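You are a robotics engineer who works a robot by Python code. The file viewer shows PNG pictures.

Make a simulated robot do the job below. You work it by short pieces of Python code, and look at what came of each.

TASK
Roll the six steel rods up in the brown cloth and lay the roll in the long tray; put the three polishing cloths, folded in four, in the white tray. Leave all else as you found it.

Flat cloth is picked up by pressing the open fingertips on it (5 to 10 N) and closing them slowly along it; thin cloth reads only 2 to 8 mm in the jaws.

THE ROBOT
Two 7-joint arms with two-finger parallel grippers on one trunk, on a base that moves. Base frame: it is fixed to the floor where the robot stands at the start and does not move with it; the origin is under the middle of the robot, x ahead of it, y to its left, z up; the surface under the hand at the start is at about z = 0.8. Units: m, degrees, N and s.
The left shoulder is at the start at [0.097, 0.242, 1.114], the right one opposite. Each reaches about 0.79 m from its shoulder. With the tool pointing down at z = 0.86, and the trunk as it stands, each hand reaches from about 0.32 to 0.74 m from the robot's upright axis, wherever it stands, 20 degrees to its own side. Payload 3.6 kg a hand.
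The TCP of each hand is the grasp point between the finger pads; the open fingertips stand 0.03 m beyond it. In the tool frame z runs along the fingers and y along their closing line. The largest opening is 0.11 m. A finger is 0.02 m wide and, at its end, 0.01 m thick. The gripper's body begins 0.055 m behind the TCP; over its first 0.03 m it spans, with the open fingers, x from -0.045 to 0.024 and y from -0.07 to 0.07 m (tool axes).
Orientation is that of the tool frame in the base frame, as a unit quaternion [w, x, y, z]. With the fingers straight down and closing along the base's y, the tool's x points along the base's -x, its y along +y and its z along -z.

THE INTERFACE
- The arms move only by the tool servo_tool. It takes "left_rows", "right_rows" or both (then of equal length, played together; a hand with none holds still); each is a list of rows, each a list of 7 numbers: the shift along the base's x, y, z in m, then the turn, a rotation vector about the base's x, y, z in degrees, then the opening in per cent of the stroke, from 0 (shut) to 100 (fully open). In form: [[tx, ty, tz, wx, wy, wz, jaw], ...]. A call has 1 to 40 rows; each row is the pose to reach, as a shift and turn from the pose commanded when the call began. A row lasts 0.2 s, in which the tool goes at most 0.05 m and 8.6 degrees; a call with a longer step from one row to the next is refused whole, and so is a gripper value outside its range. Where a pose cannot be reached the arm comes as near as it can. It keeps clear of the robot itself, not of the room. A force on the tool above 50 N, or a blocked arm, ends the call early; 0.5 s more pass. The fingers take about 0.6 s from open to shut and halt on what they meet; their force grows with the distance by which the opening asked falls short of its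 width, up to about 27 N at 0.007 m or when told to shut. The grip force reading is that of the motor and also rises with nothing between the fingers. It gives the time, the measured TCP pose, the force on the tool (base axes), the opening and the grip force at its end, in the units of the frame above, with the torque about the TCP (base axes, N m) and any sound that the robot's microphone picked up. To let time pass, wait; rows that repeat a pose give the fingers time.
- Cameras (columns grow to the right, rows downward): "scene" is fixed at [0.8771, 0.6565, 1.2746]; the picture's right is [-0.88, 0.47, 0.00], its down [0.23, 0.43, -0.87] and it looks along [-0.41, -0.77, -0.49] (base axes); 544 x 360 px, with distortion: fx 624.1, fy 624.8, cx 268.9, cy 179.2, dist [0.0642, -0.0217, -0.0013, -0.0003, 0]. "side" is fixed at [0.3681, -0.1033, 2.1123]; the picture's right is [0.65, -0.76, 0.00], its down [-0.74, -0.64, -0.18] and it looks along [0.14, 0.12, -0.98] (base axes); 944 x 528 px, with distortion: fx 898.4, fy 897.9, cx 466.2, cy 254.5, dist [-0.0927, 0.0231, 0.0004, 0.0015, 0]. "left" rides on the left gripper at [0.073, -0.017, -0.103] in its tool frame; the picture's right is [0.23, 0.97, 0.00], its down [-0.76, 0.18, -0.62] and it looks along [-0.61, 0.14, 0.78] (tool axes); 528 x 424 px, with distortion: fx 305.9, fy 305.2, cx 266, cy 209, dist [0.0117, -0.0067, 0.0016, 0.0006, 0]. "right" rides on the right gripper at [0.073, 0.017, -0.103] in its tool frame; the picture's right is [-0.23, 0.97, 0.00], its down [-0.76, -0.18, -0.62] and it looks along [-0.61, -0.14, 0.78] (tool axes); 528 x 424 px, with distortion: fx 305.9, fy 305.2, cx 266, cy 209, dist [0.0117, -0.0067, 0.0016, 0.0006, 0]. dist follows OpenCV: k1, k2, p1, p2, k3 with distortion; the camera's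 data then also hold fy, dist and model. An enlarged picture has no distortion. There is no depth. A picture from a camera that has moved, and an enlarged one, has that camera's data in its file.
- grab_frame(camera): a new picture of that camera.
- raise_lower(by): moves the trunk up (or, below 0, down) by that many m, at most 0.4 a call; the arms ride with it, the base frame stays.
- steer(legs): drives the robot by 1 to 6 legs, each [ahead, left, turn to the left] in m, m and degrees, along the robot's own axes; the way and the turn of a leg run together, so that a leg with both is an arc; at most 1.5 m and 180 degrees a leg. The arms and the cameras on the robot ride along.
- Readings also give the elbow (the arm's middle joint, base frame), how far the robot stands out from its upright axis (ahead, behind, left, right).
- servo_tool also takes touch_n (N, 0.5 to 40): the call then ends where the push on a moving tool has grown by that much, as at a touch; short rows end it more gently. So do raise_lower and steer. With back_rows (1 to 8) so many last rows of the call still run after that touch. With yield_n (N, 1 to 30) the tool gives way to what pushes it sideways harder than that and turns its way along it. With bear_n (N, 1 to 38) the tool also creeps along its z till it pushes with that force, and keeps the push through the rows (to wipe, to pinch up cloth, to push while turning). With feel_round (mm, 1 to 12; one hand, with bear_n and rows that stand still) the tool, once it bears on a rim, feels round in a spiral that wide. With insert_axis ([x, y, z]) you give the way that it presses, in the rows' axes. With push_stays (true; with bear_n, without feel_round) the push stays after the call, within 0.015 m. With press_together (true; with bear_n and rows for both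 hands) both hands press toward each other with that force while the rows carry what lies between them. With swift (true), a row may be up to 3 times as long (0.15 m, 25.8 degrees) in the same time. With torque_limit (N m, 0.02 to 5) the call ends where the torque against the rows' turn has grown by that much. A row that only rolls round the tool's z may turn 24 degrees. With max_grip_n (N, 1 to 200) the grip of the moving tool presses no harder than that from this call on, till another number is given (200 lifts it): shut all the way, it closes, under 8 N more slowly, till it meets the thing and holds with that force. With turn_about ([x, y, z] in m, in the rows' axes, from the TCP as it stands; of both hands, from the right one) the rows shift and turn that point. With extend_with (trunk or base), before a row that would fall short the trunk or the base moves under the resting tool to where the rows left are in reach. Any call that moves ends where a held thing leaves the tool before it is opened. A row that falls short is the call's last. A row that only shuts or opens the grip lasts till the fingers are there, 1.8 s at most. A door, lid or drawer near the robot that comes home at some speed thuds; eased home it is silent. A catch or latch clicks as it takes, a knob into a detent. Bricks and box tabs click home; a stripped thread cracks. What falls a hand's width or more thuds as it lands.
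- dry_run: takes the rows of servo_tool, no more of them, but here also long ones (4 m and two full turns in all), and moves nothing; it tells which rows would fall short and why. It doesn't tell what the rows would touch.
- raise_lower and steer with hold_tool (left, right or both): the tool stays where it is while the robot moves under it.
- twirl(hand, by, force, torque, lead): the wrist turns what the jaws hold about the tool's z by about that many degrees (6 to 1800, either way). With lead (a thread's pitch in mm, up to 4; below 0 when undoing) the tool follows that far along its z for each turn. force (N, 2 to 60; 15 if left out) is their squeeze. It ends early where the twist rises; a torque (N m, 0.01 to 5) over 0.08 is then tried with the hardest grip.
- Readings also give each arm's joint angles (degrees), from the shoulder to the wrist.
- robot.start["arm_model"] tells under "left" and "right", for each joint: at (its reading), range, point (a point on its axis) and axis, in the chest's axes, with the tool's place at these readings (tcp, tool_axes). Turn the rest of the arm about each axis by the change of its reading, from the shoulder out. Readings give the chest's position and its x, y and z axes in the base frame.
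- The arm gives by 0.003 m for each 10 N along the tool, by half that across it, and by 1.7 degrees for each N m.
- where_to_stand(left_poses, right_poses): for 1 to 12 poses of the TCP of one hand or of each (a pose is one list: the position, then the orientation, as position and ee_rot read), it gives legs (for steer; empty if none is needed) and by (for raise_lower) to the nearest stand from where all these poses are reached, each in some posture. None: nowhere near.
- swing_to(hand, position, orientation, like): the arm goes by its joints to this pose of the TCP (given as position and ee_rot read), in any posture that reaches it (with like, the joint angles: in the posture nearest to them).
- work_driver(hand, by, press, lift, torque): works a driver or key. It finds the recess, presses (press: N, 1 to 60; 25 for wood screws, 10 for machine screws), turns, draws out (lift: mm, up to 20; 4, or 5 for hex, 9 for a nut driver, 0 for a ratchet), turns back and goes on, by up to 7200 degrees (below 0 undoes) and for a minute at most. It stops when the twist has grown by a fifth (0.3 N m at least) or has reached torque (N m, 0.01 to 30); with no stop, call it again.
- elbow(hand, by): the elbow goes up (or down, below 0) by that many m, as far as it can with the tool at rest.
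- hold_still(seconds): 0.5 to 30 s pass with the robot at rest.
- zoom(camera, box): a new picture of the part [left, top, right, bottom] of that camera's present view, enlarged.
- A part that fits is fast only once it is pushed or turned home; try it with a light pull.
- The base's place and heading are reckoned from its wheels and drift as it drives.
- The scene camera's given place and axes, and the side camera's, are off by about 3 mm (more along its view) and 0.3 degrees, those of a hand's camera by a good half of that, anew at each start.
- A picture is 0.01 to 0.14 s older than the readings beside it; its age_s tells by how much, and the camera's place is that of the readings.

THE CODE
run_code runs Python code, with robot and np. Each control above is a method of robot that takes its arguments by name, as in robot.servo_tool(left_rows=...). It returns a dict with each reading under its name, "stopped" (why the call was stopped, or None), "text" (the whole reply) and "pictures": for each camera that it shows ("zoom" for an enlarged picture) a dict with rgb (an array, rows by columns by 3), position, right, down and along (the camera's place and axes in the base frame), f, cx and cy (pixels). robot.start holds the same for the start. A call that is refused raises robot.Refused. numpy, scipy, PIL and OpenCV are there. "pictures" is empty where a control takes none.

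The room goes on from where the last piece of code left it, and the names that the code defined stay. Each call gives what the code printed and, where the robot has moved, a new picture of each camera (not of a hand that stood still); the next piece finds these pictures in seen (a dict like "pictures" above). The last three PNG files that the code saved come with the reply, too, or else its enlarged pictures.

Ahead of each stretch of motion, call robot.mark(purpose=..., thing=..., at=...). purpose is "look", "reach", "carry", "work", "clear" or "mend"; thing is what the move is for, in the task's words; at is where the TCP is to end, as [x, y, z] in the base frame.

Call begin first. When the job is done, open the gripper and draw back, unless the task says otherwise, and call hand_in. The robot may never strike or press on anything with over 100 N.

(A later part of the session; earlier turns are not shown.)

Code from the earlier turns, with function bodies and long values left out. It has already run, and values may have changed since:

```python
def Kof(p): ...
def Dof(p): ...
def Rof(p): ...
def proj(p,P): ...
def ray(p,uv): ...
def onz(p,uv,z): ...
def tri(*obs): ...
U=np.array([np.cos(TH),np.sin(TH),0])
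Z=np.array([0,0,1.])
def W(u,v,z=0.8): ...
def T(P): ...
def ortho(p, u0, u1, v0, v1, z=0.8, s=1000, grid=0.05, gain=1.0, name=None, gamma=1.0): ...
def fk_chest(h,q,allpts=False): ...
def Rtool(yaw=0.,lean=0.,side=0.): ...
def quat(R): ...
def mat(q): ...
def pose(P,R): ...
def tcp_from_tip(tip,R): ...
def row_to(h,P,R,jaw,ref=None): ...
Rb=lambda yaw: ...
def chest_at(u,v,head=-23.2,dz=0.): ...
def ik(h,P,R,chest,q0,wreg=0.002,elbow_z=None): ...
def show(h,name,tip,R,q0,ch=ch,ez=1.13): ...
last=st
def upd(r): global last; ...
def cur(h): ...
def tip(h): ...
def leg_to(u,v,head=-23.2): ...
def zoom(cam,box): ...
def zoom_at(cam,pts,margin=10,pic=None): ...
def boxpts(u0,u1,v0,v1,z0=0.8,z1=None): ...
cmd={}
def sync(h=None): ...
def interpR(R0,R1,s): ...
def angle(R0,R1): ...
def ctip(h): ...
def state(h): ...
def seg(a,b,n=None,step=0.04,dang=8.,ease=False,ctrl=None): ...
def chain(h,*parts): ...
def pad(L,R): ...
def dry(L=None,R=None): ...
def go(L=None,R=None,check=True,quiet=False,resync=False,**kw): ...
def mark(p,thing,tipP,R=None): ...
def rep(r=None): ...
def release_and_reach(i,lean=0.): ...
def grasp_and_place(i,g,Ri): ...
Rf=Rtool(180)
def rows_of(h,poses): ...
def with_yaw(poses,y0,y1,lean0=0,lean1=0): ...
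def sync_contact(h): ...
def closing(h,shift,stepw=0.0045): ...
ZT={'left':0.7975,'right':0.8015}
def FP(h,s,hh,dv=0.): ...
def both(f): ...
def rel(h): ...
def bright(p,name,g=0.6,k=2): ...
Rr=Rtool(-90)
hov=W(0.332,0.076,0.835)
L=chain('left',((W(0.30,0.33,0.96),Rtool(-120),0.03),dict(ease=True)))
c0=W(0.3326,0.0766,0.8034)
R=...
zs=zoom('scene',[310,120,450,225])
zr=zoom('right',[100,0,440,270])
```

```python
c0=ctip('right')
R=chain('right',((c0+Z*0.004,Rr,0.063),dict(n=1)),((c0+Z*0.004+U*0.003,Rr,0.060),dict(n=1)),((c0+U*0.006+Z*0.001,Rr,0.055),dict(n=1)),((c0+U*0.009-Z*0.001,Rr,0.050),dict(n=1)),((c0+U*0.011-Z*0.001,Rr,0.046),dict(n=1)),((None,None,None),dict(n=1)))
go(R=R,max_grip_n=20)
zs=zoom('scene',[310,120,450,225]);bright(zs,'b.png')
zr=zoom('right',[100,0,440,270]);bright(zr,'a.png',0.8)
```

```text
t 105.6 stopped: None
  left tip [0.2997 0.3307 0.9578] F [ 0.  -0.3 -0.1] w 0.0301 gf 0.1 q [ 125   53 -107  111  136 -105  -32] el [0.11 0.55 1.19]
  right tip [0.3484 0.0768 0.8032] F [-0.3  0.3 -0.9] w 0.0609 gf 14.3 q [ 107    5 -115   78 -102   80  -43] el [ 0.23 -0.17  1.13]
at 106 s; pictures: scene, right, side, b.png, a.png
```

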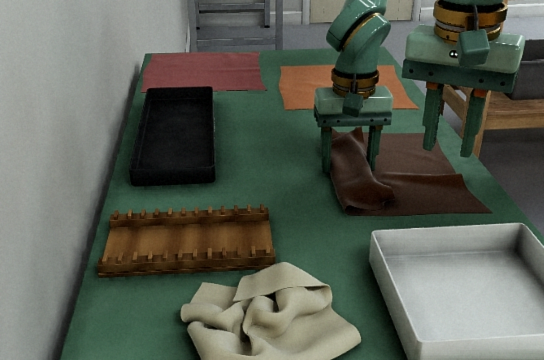

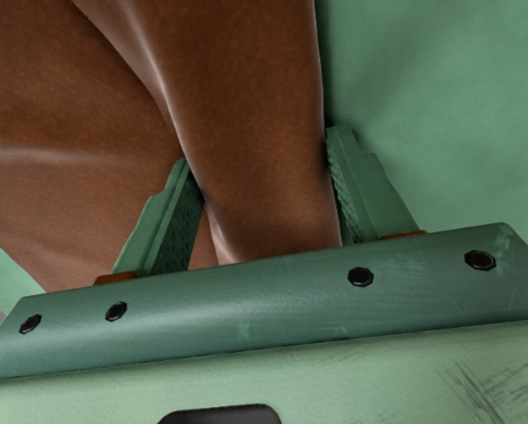

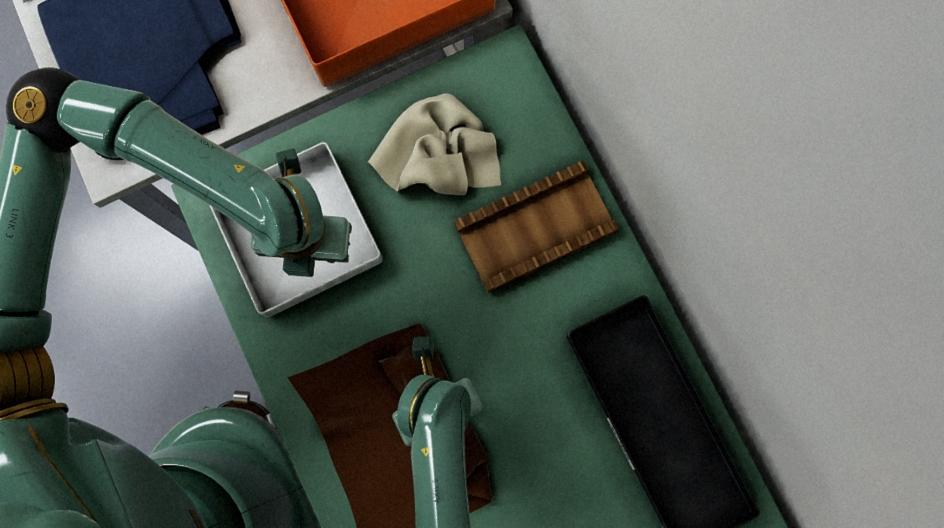

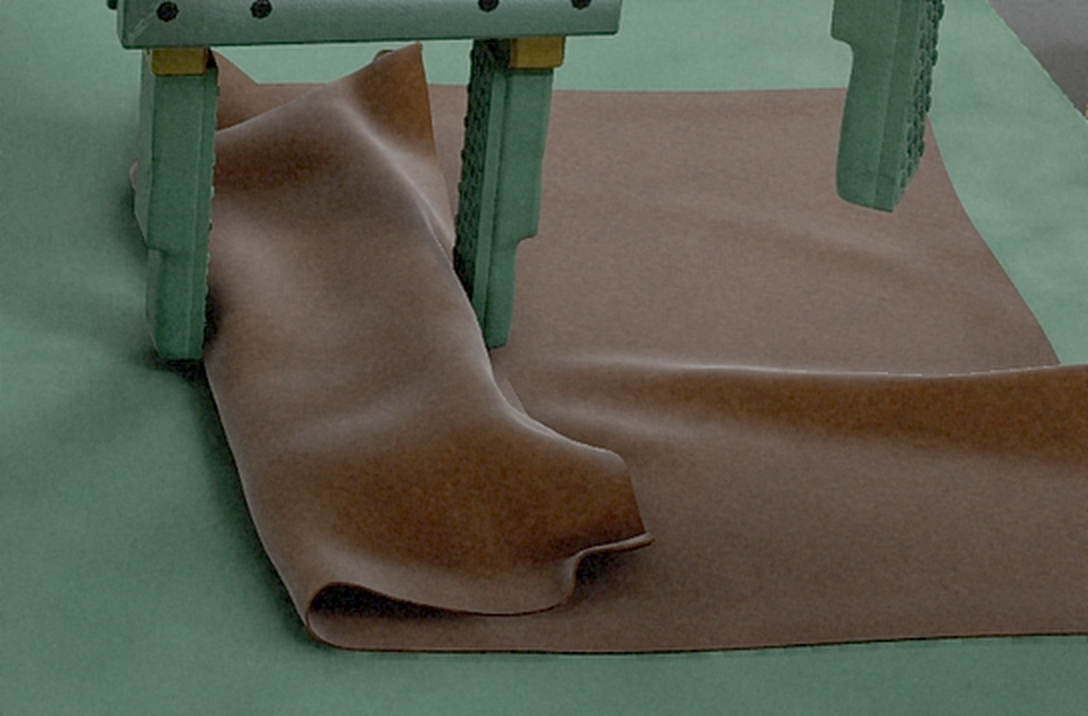

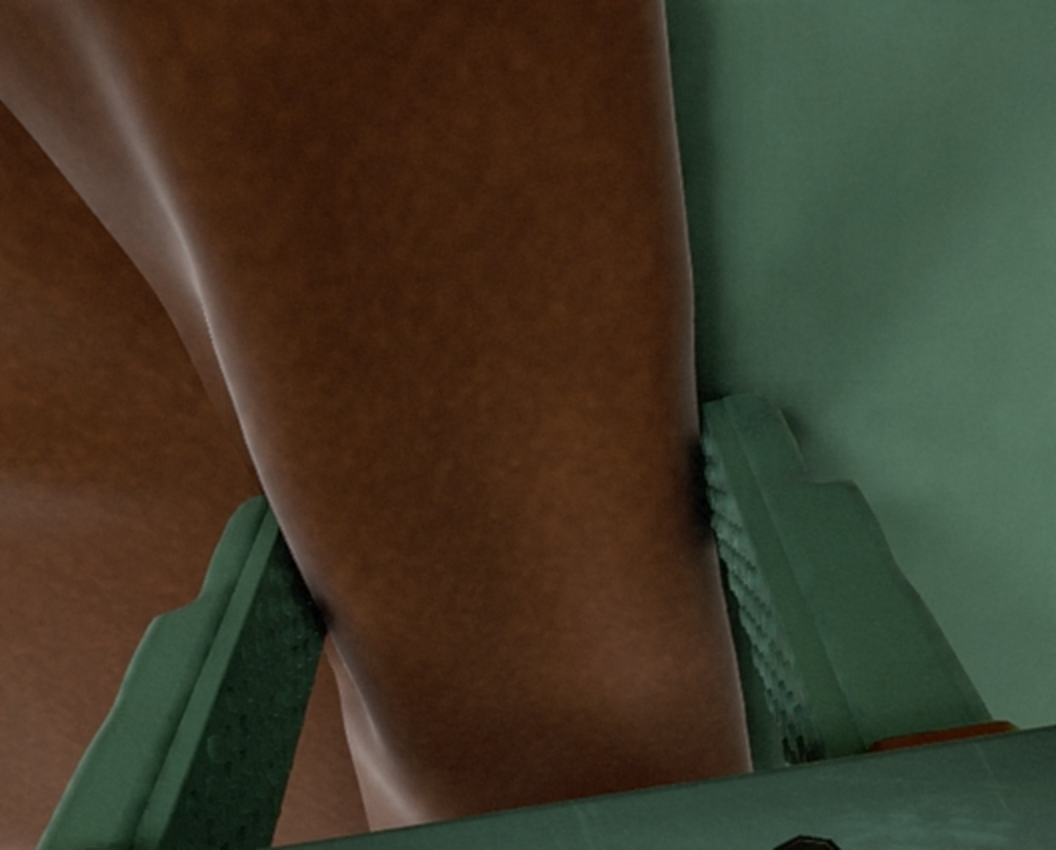

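```python
zs=zoom_at('side',boxpts(0.15,0.42,-0.07,0.23),5)
ortho(zs,0.14,0.42,-0.09,0.24,z=0.805,s=3500,grid=0.02,name='a.png',gamma=0.5)
zs=zoom('scene',[310,120,510,230]);bright(zs,'b.png')
zl=zoom('left',[200,130,440,280]);bright(zl,'c.png')
```

```text
at 106 s; pictures: a.png, b.png, c.png
```

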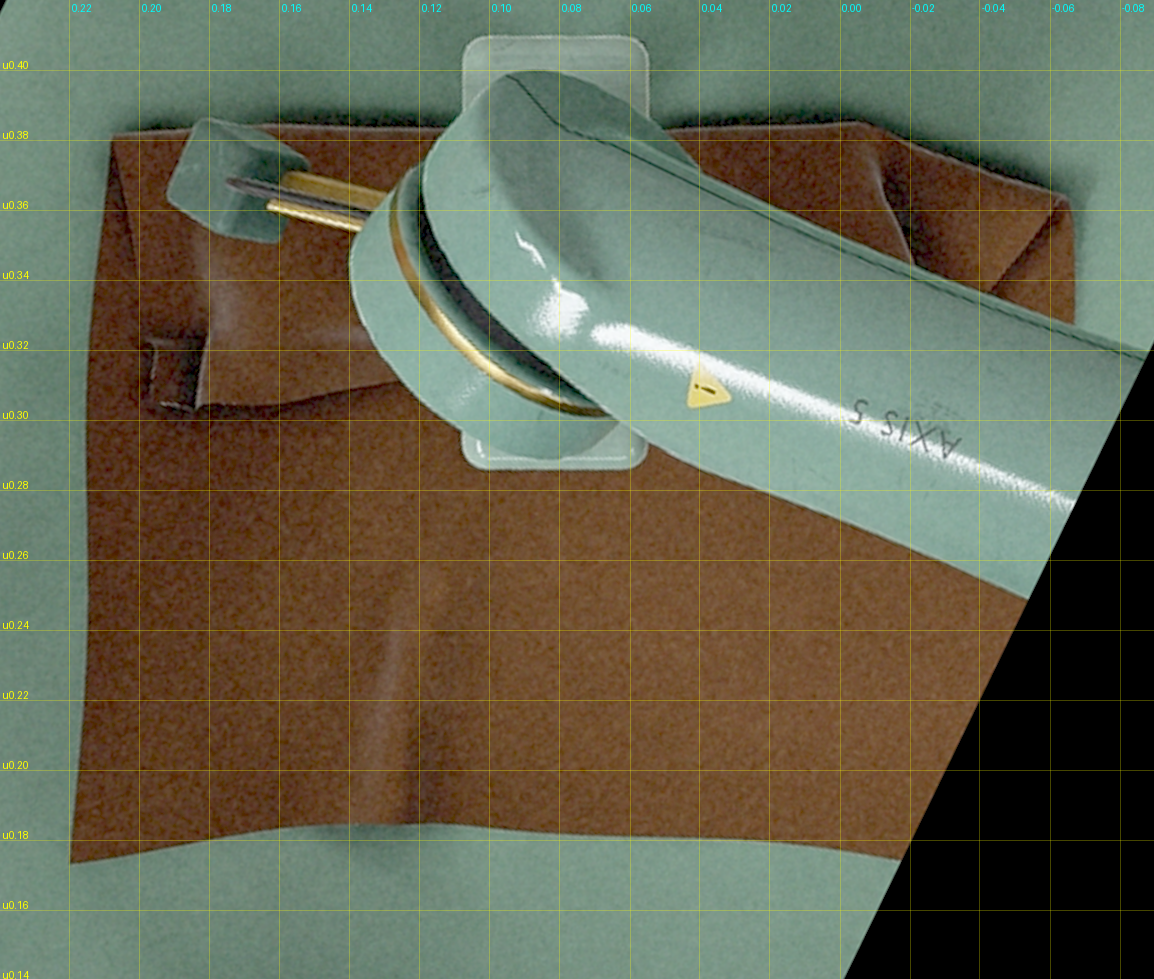

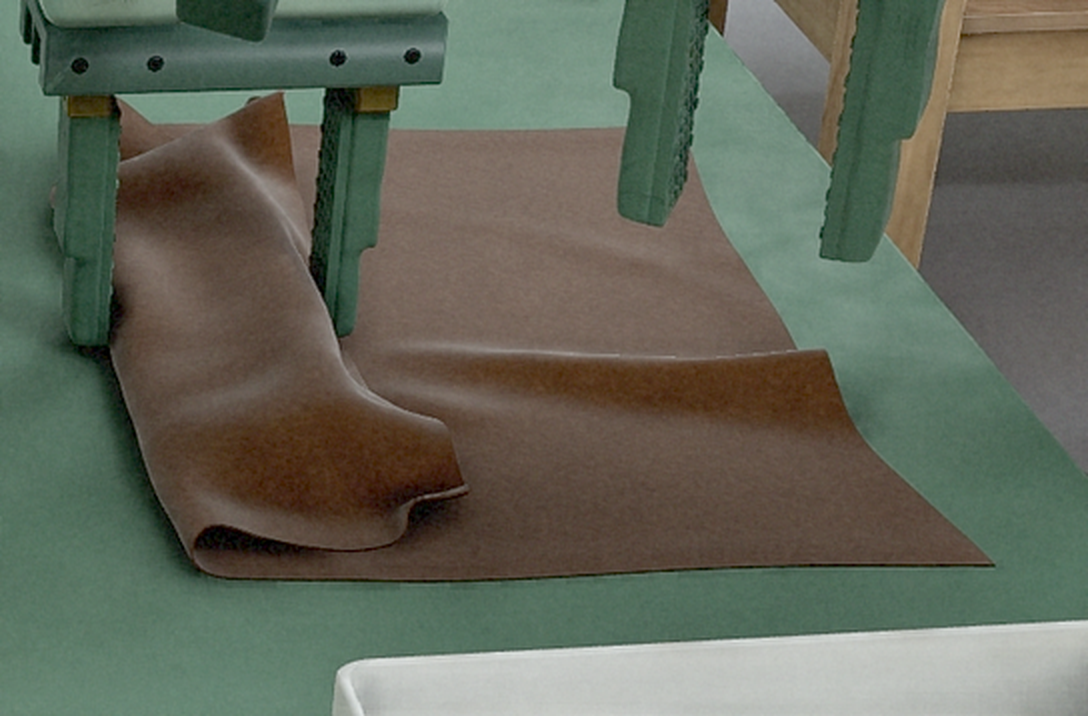

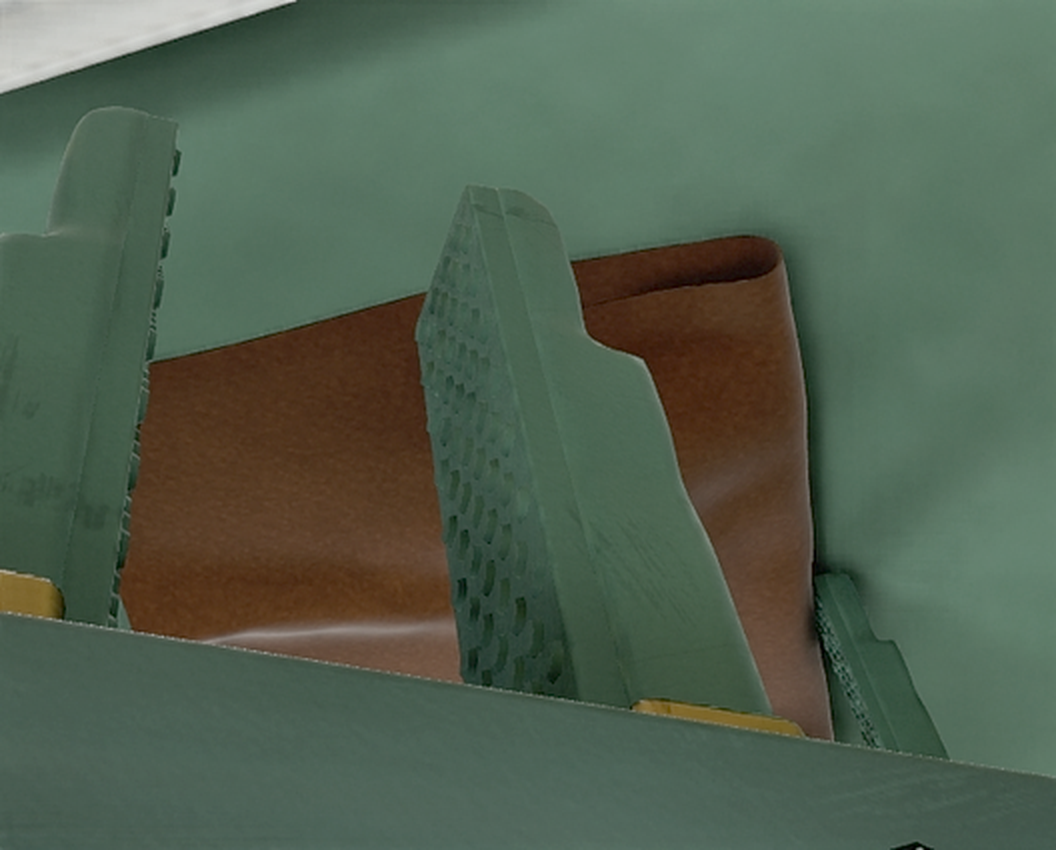

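```python
c0=ctip('right')
Rt=Rtool(-90,-5)
R=chain('right',((c0+Z*0.0028,Rt,0.050),dict(n=2)),((c0+Z*0.002+U*0.002,Rt,0.046),dict(n=1)),((c0+U*0.005,Rr,0.043),dict(n=2)),((None,None,None),dict(n=1)))
go(R=R,max_grip_n=22)
zs=zoom('scene',[310,120,450,225]);bright(zs,'b.png')
zr=zoom('right',[100,0,440,270]);bright(zr,'a.png',0.8)
```

```text
t 107.1 stopped: None
  left tip [0.2995 0.3307 0.9576] F [ 0.1 -0.3 -0.1] w 0.0301 gf 0.0 q [ 125   53 -107  111  136 -105  -32] el [0.11 0.55 1.19]
  right tip [0.3526 0.0771 0.8039] F [-1.1 -0.6  1.2] w 0.0604 gf 20.5 q [ 107    5 -115   76 -101   80  -45] el [ 0.23 -0.16  1.13]
at 107 s; pictures: scene, right, side, b.png, a.png
```

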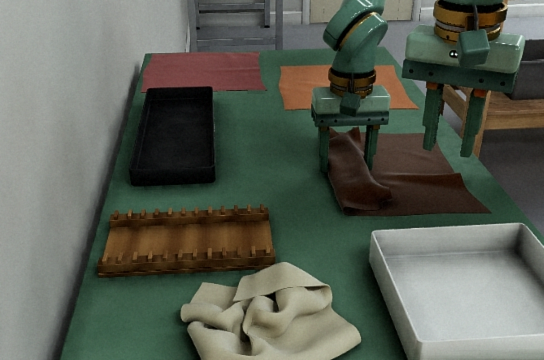

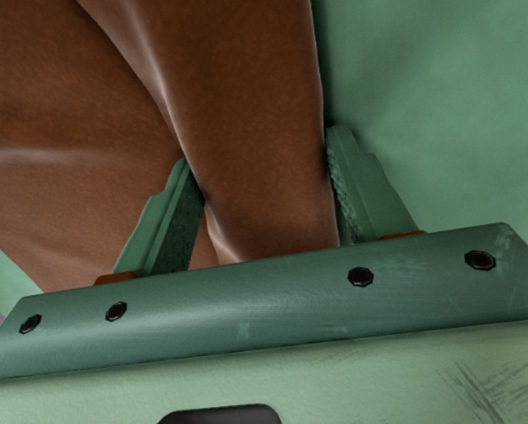

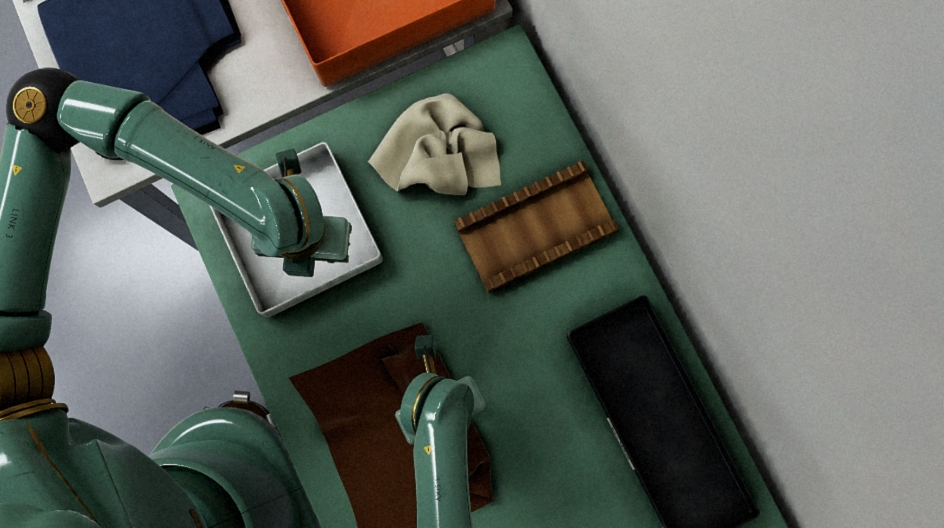

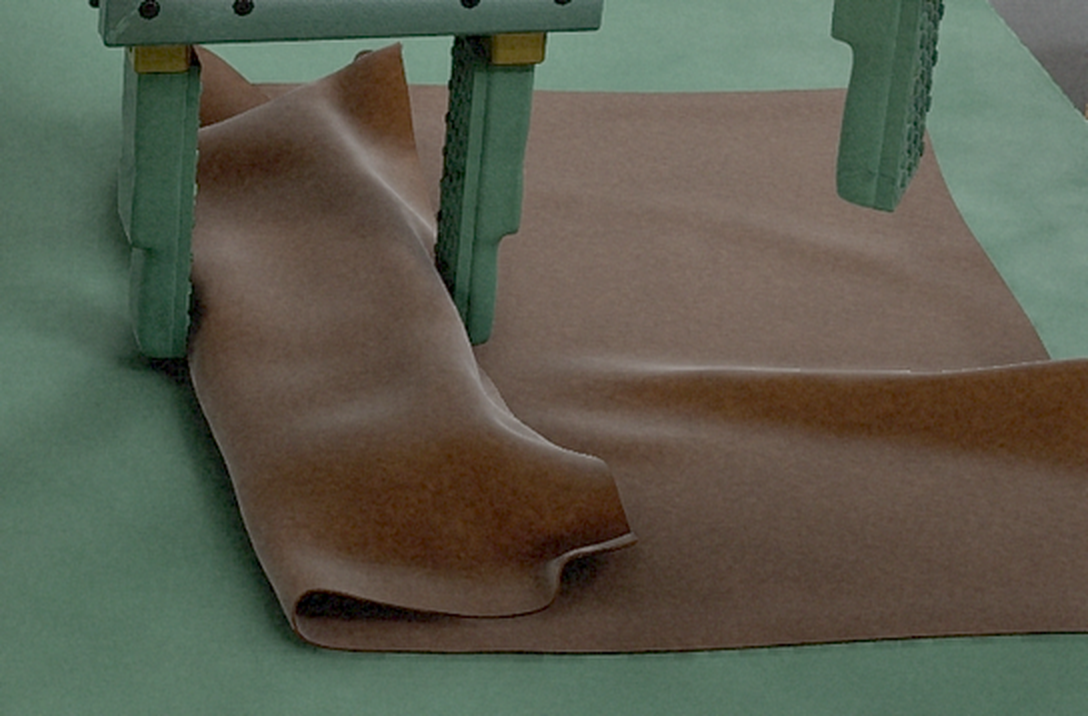

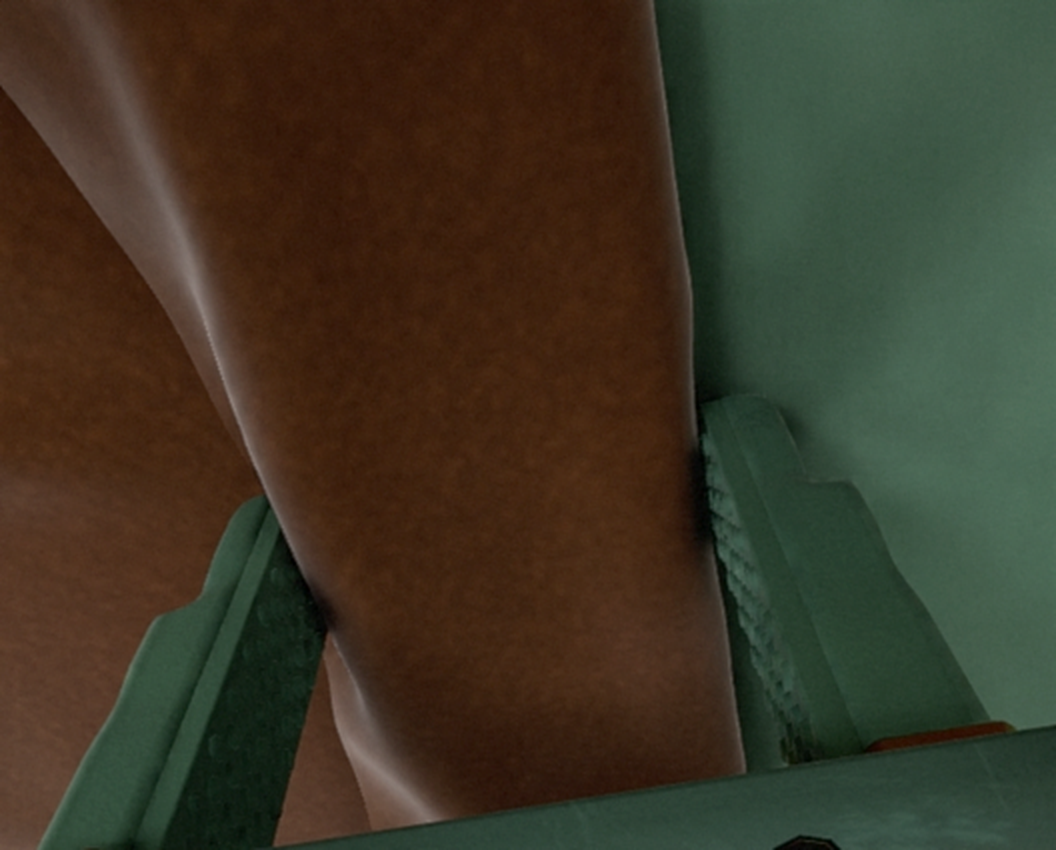

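```python
c0=ctip('right')
R=chain('right',((c0+Z*0.006,Rr,0.047),dict(n=2)),((None,None,None),dict(n=2)))
go(R=R,max_grip_n=200)
zs=zoom('scene',[310,120,450,225]);bright(zs,'b.png')
zr=zoom('right',[100,0,440,270]);bright(zr,'a.png',0.8)
```

```text
t 108.3 stopped: stopped in row 4 (right hand): the held thing left the tool; the commanded pose is now the measured one
  left tip [0.2996 0.3306 0.9577] F [-0.1 -0.1 -0.2] w 0.0301 gf 0.0 q [ 125   53 -107  111  136 -105  -32] el [0.11 0.55 1.19]
  right tip [0.3538 0.0769 0.8103] F [ 0.6 -0.5  1.5] w 0.0462 gf 2.1 q [ 108    5 -115   77 -101   80  -44] el [ 0.23 -0.16  1.13]
   stopped in row 4 (right hand): the held thing left the tool; the commanded pose is now the measured one
at 108 s; pictures: scene, right, side, b.png, a.png
```

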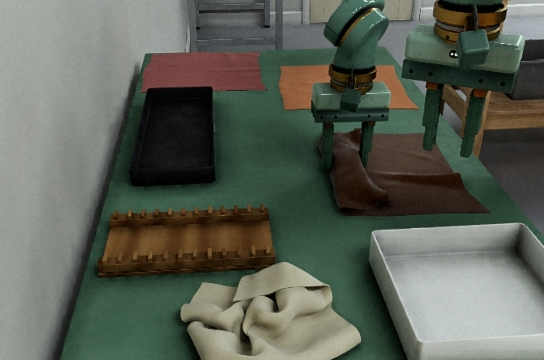

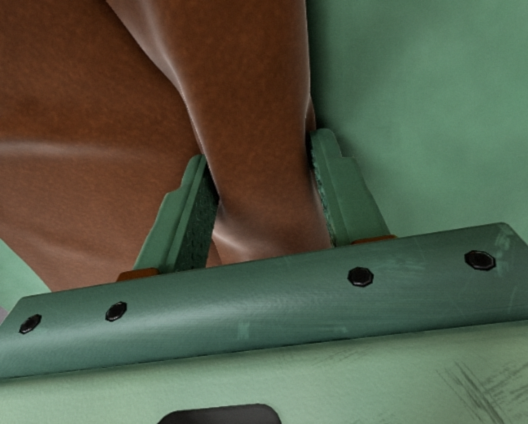

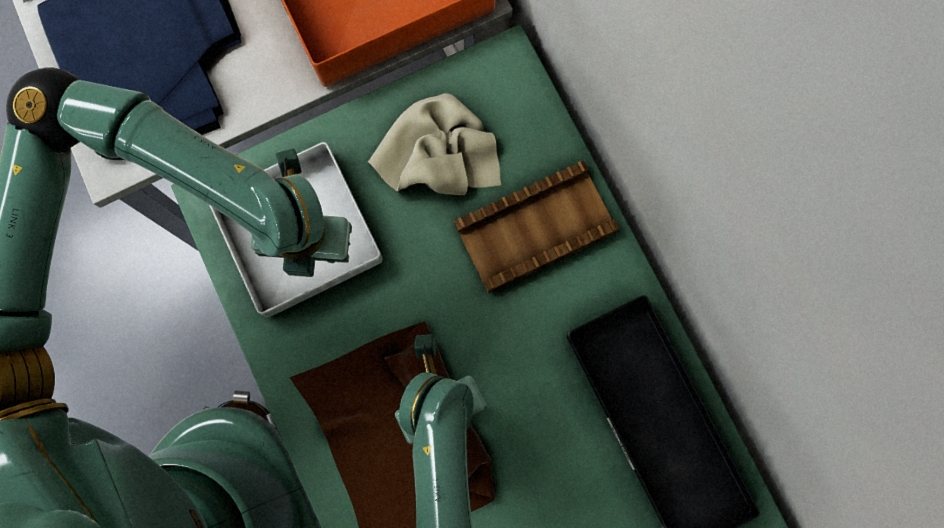

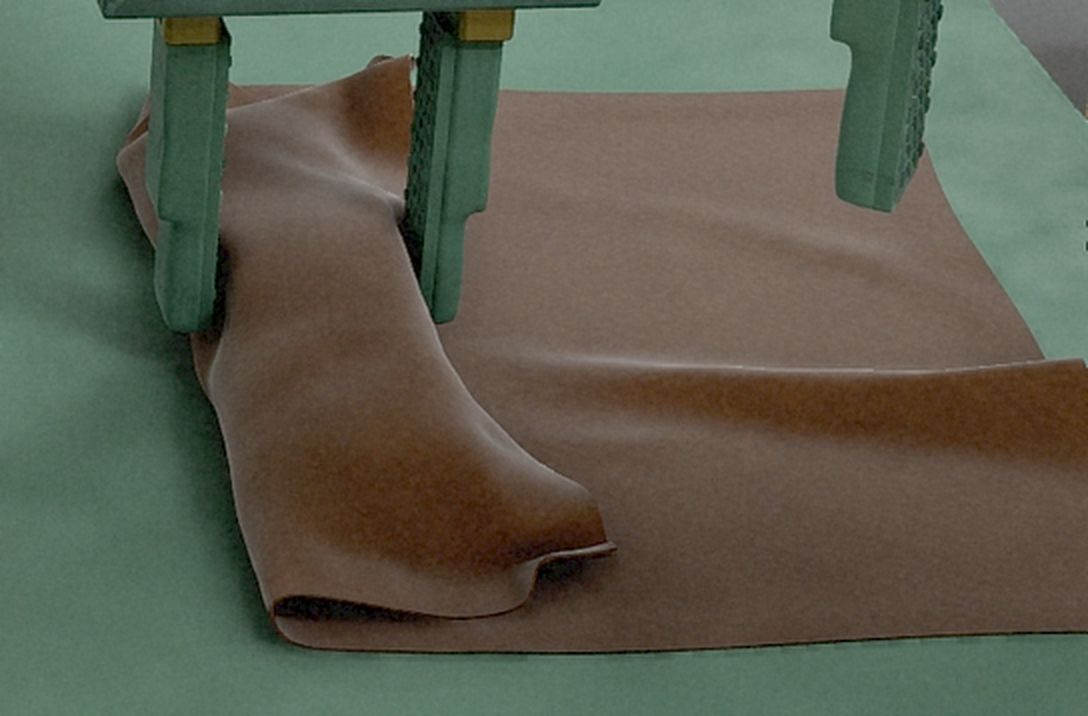

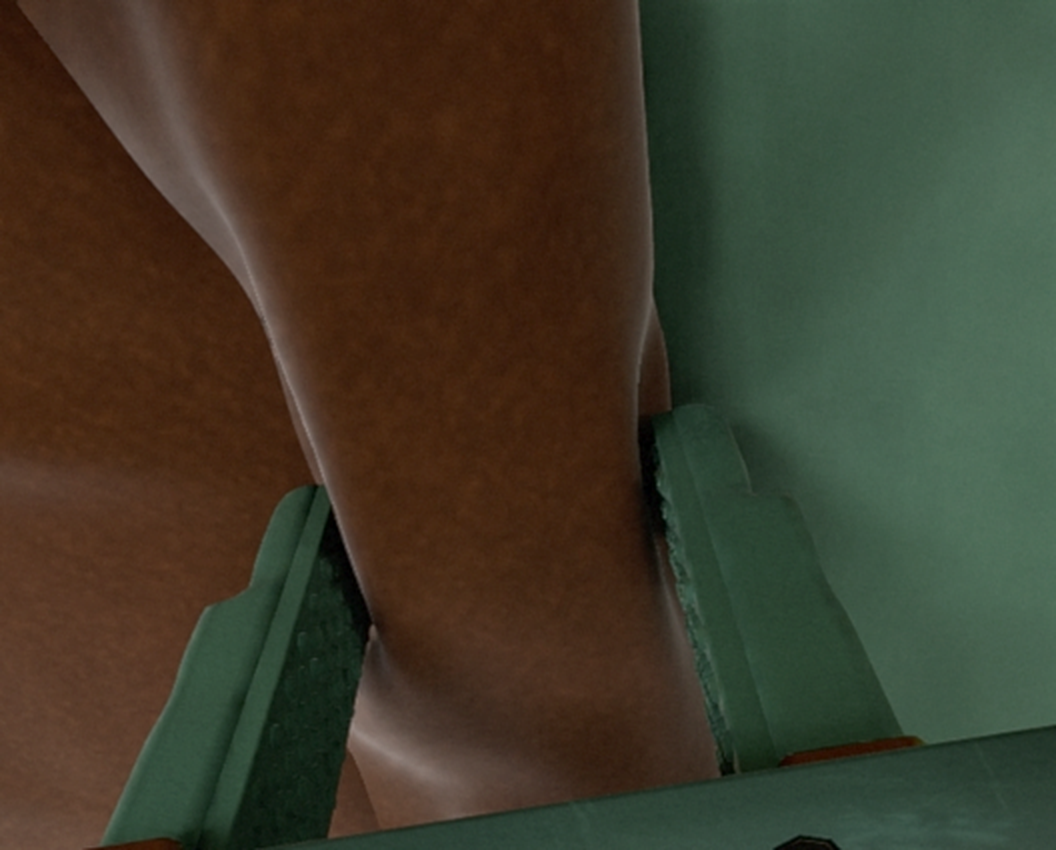

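```python
zs=zoom_at('side',boxpts(0.28,0.42,-0.07,0.23),5)
ortho(zs,0.28,0.42,-0.09,0.24,z=0.81,s=3800,grid=0.02,name='a.png',gamma=0.5)
zs=zoom('scene',[312,118,402,218]);bright(zs,'b.png',k=3)
zl=zoom('left',[310,140,430,280]);bright(zl,'c.png')
print(last['right_moment'],T(np.array(last['right_moment'])))
```

```text
[0.01, -0.08, -0.01] [ 0.0407 -0.0696 -0.01  ]
at 108 s; pictures: a.png, b.png, c.png
```

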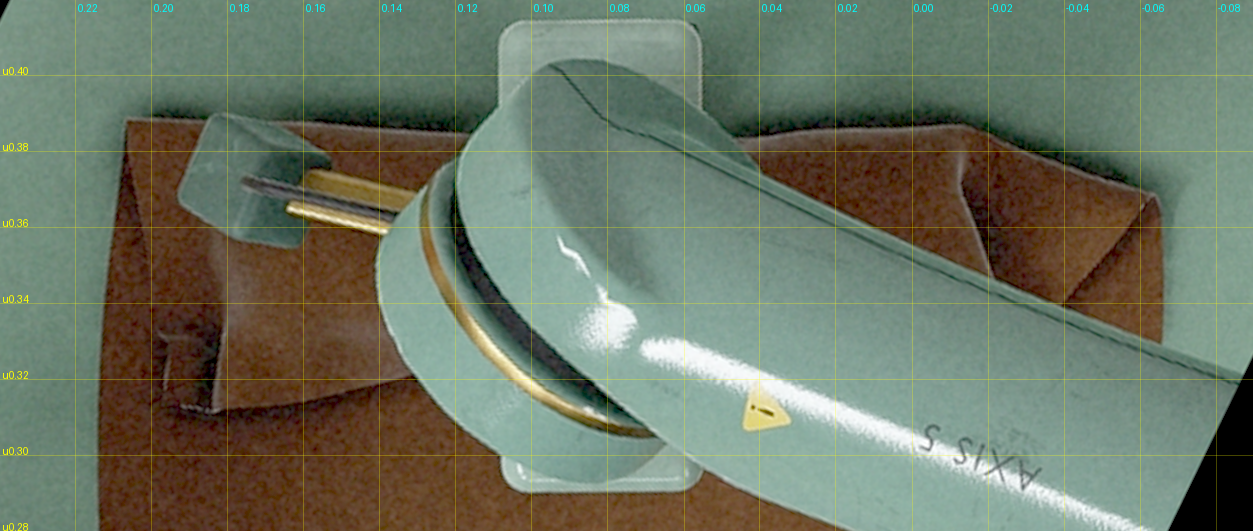

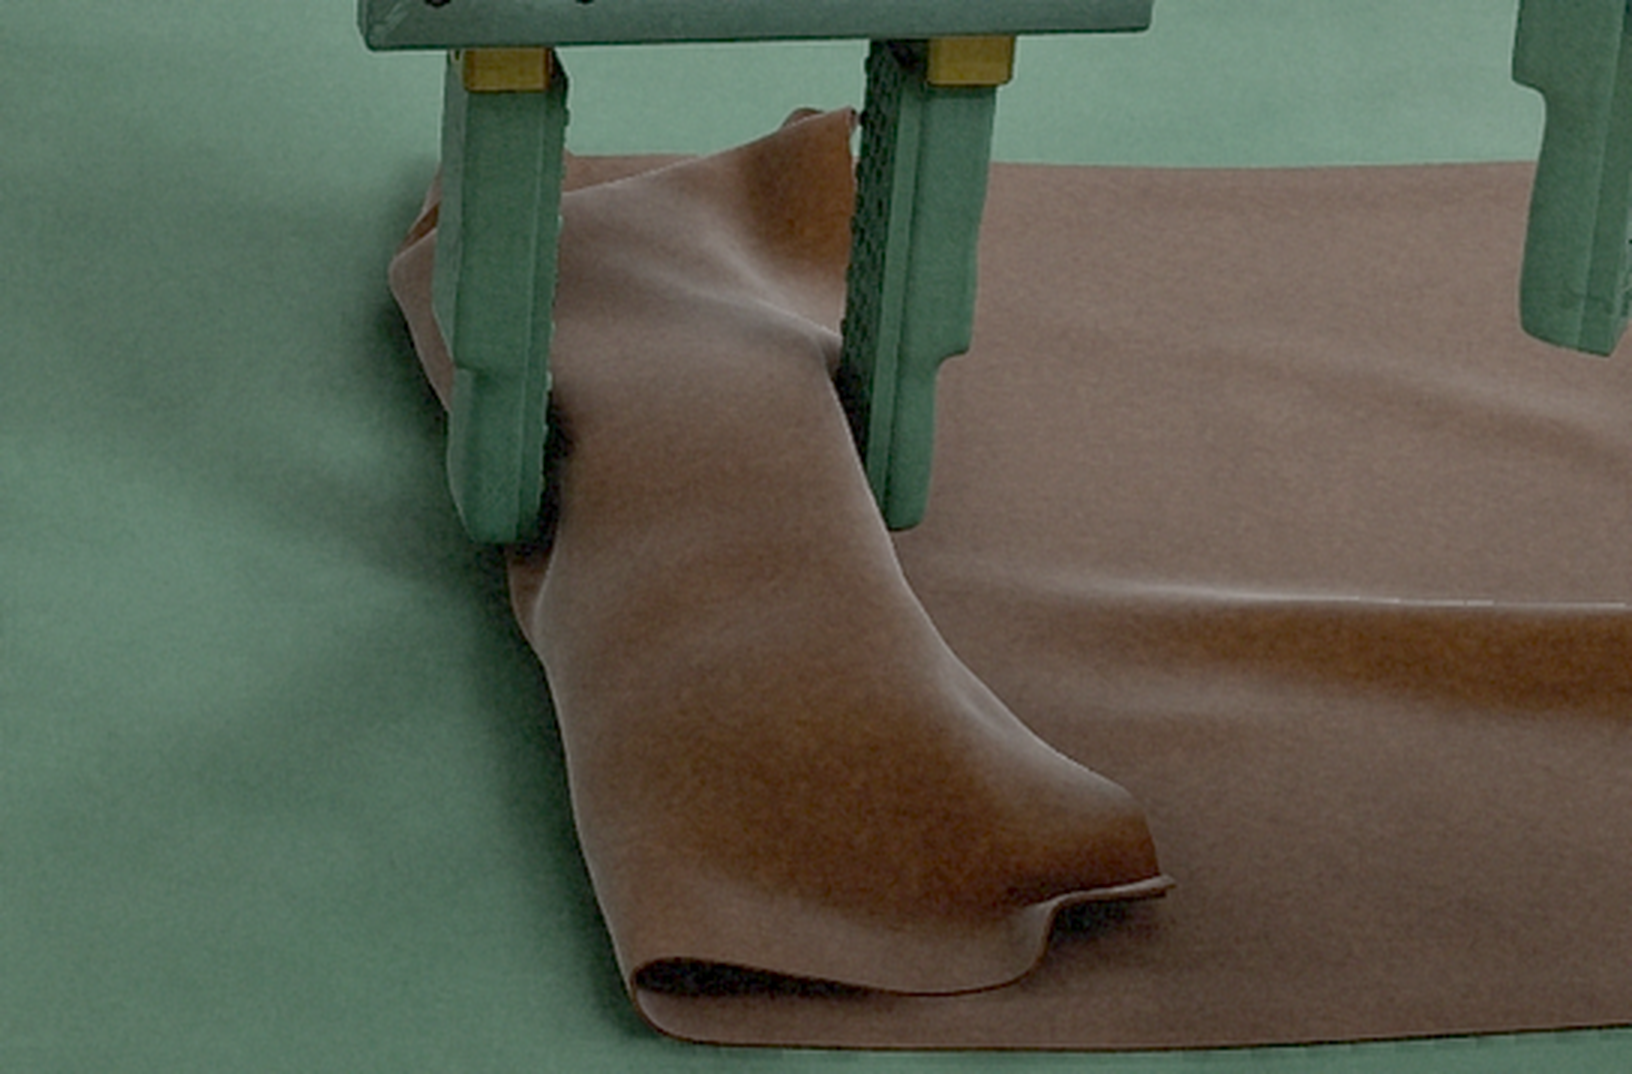

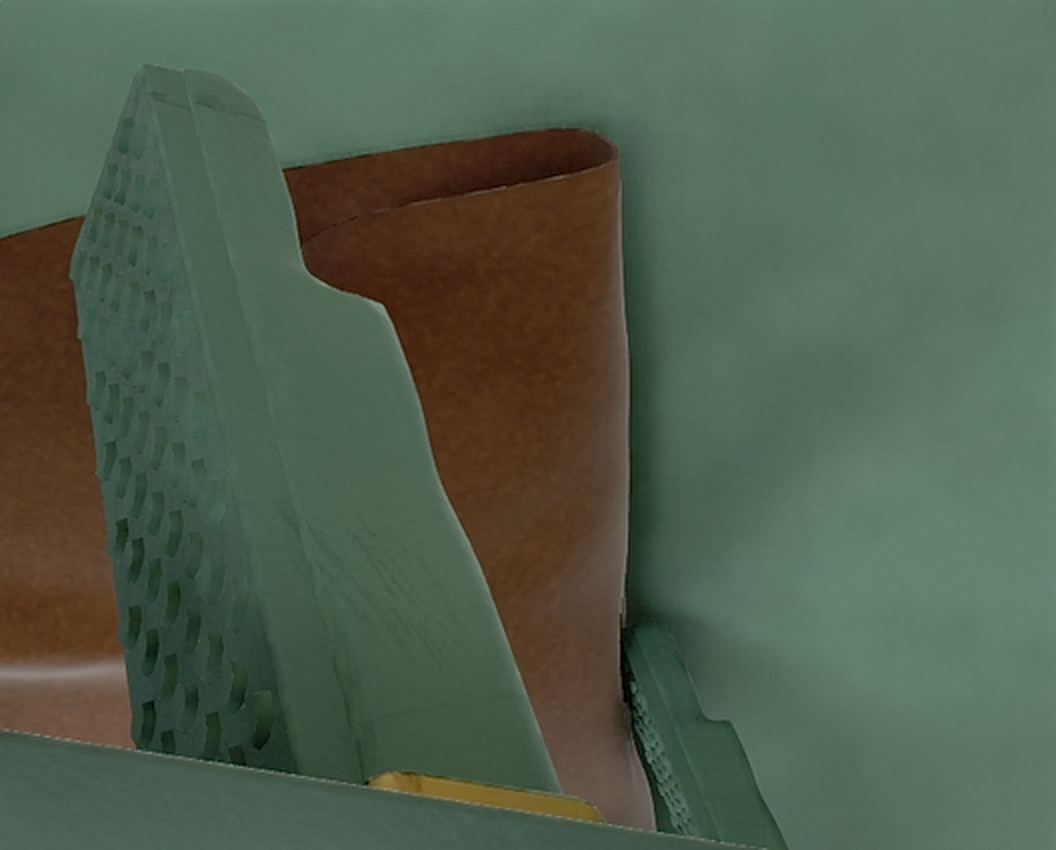

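```python
cmd['right'][1]=Rr;cmd['right'][2]=0.046
c0=ctip('right')
mark('clear','brown cloth with the rods',c0+Z*0.04,Rr)
R=chain('right',((c0+Z*0.001,Rr,0.066),dict(n=4)),((c0+Z*0.04,Rr,0.07),dict(n=3)))
go(R=R)
zs=zoom('scene',[305,118,420,218]);bright(zs,'b.png',k=2)
zr=zoom('right',[100,0,440,270]);bright(zr,'a.png',0.8)
```

```text
t 110.6 stopped: None
  left tip [0.2997 0.3307 0.9577] F [-0.1 -0.1 -0.4] w 0.0301 gf 0.0 q [ 125   53 -107  111  136 -105  -32] el [0.11 0.55 1.19]
  right tip [0.3536 0.0771 0.8505] F [-0.1 -0.1 -0.1] w 0.0702 gf 0.0 q [ 112    6 -113   79  -99   84  -46] el [ 0.23 -0.17  1.16]
at 111 s; pictures: scene, right, side, b.png, a.png
```

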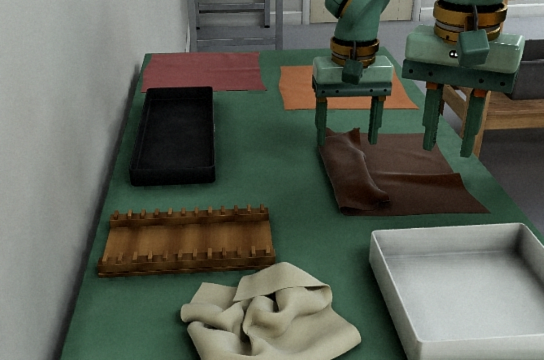

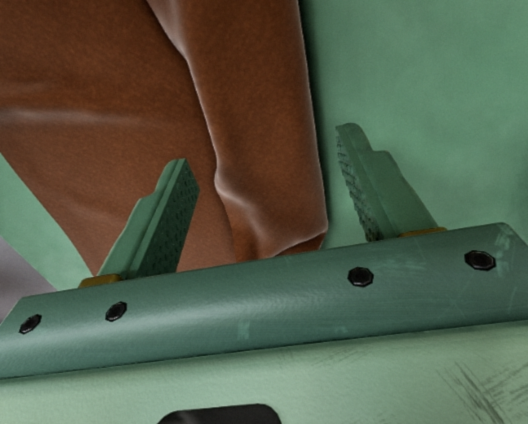

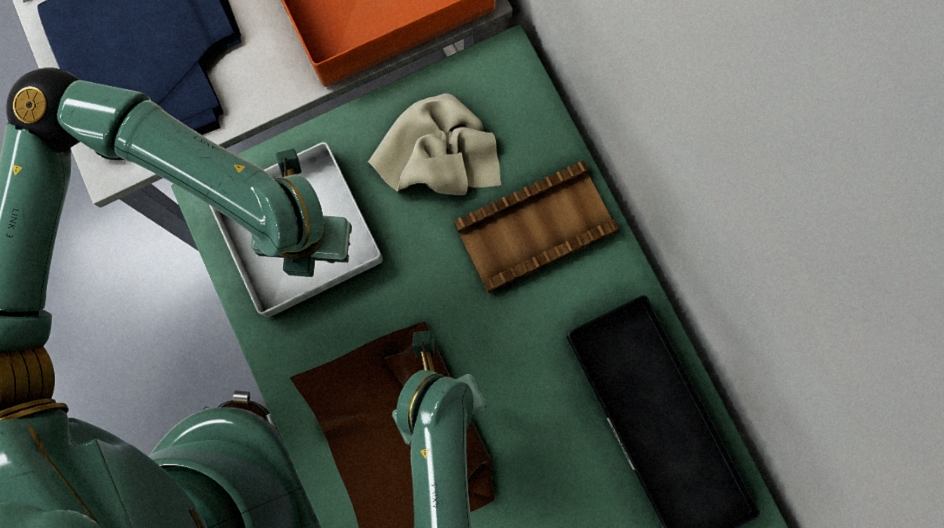

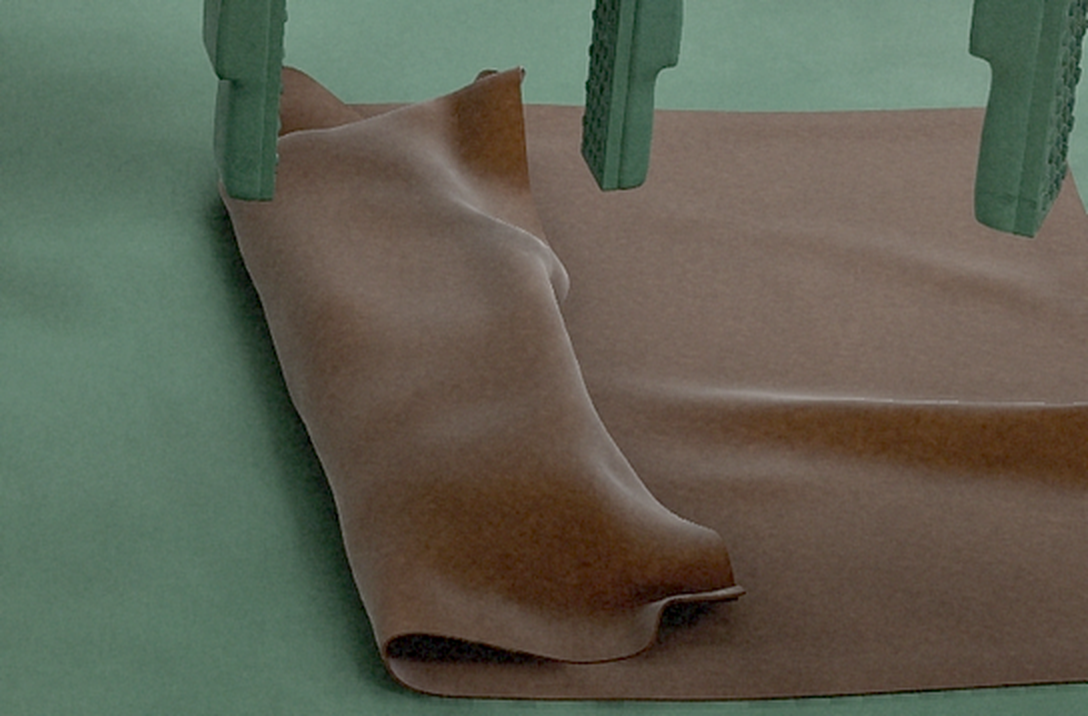

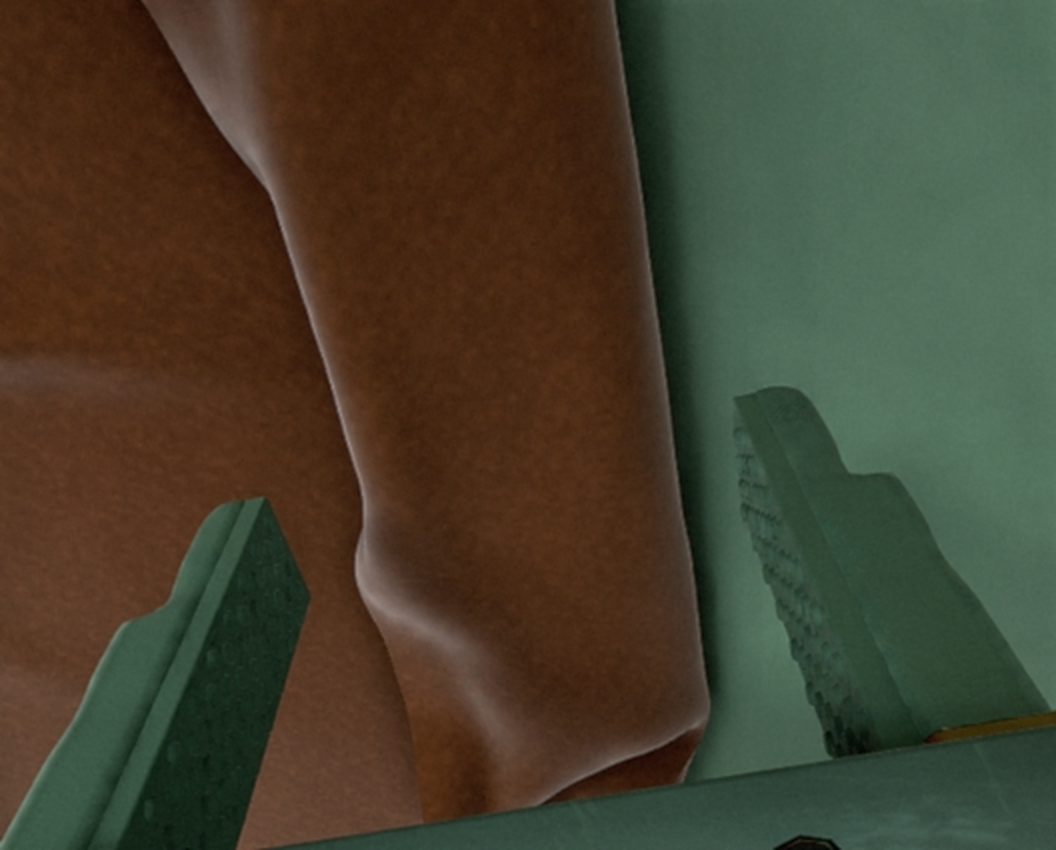

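```python
print(T(onz(seen['side'],(291,377),0.801)))
L=chain('left',((W(0.187,0.196,0.85),Rf,0.03),dict(n=16,ease=True,ctrl=[W(0.21,0.25,0.94)])))
R=chain('right',((W(0.183,-0.035,0.85),Rf,0.03),dict(n=16,ease=True,ctrl=[W(0.30,-0.02,0.88)])))
print(dry(L,R))
mark('reach','brown cloth',W(0.187,0.196,0.8),Rf)
go(L,R)
zl=zoom('left',[140,30,400,260]);zr=zoom('right',[140,30,400,260])
ortho(zl,0.14,0.26,0.12,0.26,z=ZT['left']+0.001,s=5000,grid=0.01,name='a.png',gamma=0.6)
ortho(zr,0.14,0.26,-0.10,0.04,z=ZT['right']+0.001,s=5000,grid=0.01,name='b.png',gamma=0.6)
zs=zoom_at('side',boxpts(0.28,0.42,-0.07,0.23),5)
ortho(zs,0.28,0.42,-0.09,0.24,z=0.81,s=3800,grid=0.02,name='c.png',gamma=0.5)
```

```text
[0.1773 0.2188 0.801 ]
every row is in reach
t 114.3 stopped: None
  left tip [0.1866 0.1967 0.8477] F [-0.3 -0.3 -0.3] w 0.0301 gf 0.1 q [ 104   36 -102  132  113  -98  -55] el [0.19 0.48 1.12]
  right tip [ 0.1826 -0.035   0.8501] F [-0.1  0.1 -0.3] w 0.0301 gf 0.0 q [ 113   33 -110  132 -119   87   72] el [ 0.19 -0.31  1.16]
at 114 s; pictures: scene, right, left, side, a.png, b.png, c.png
```

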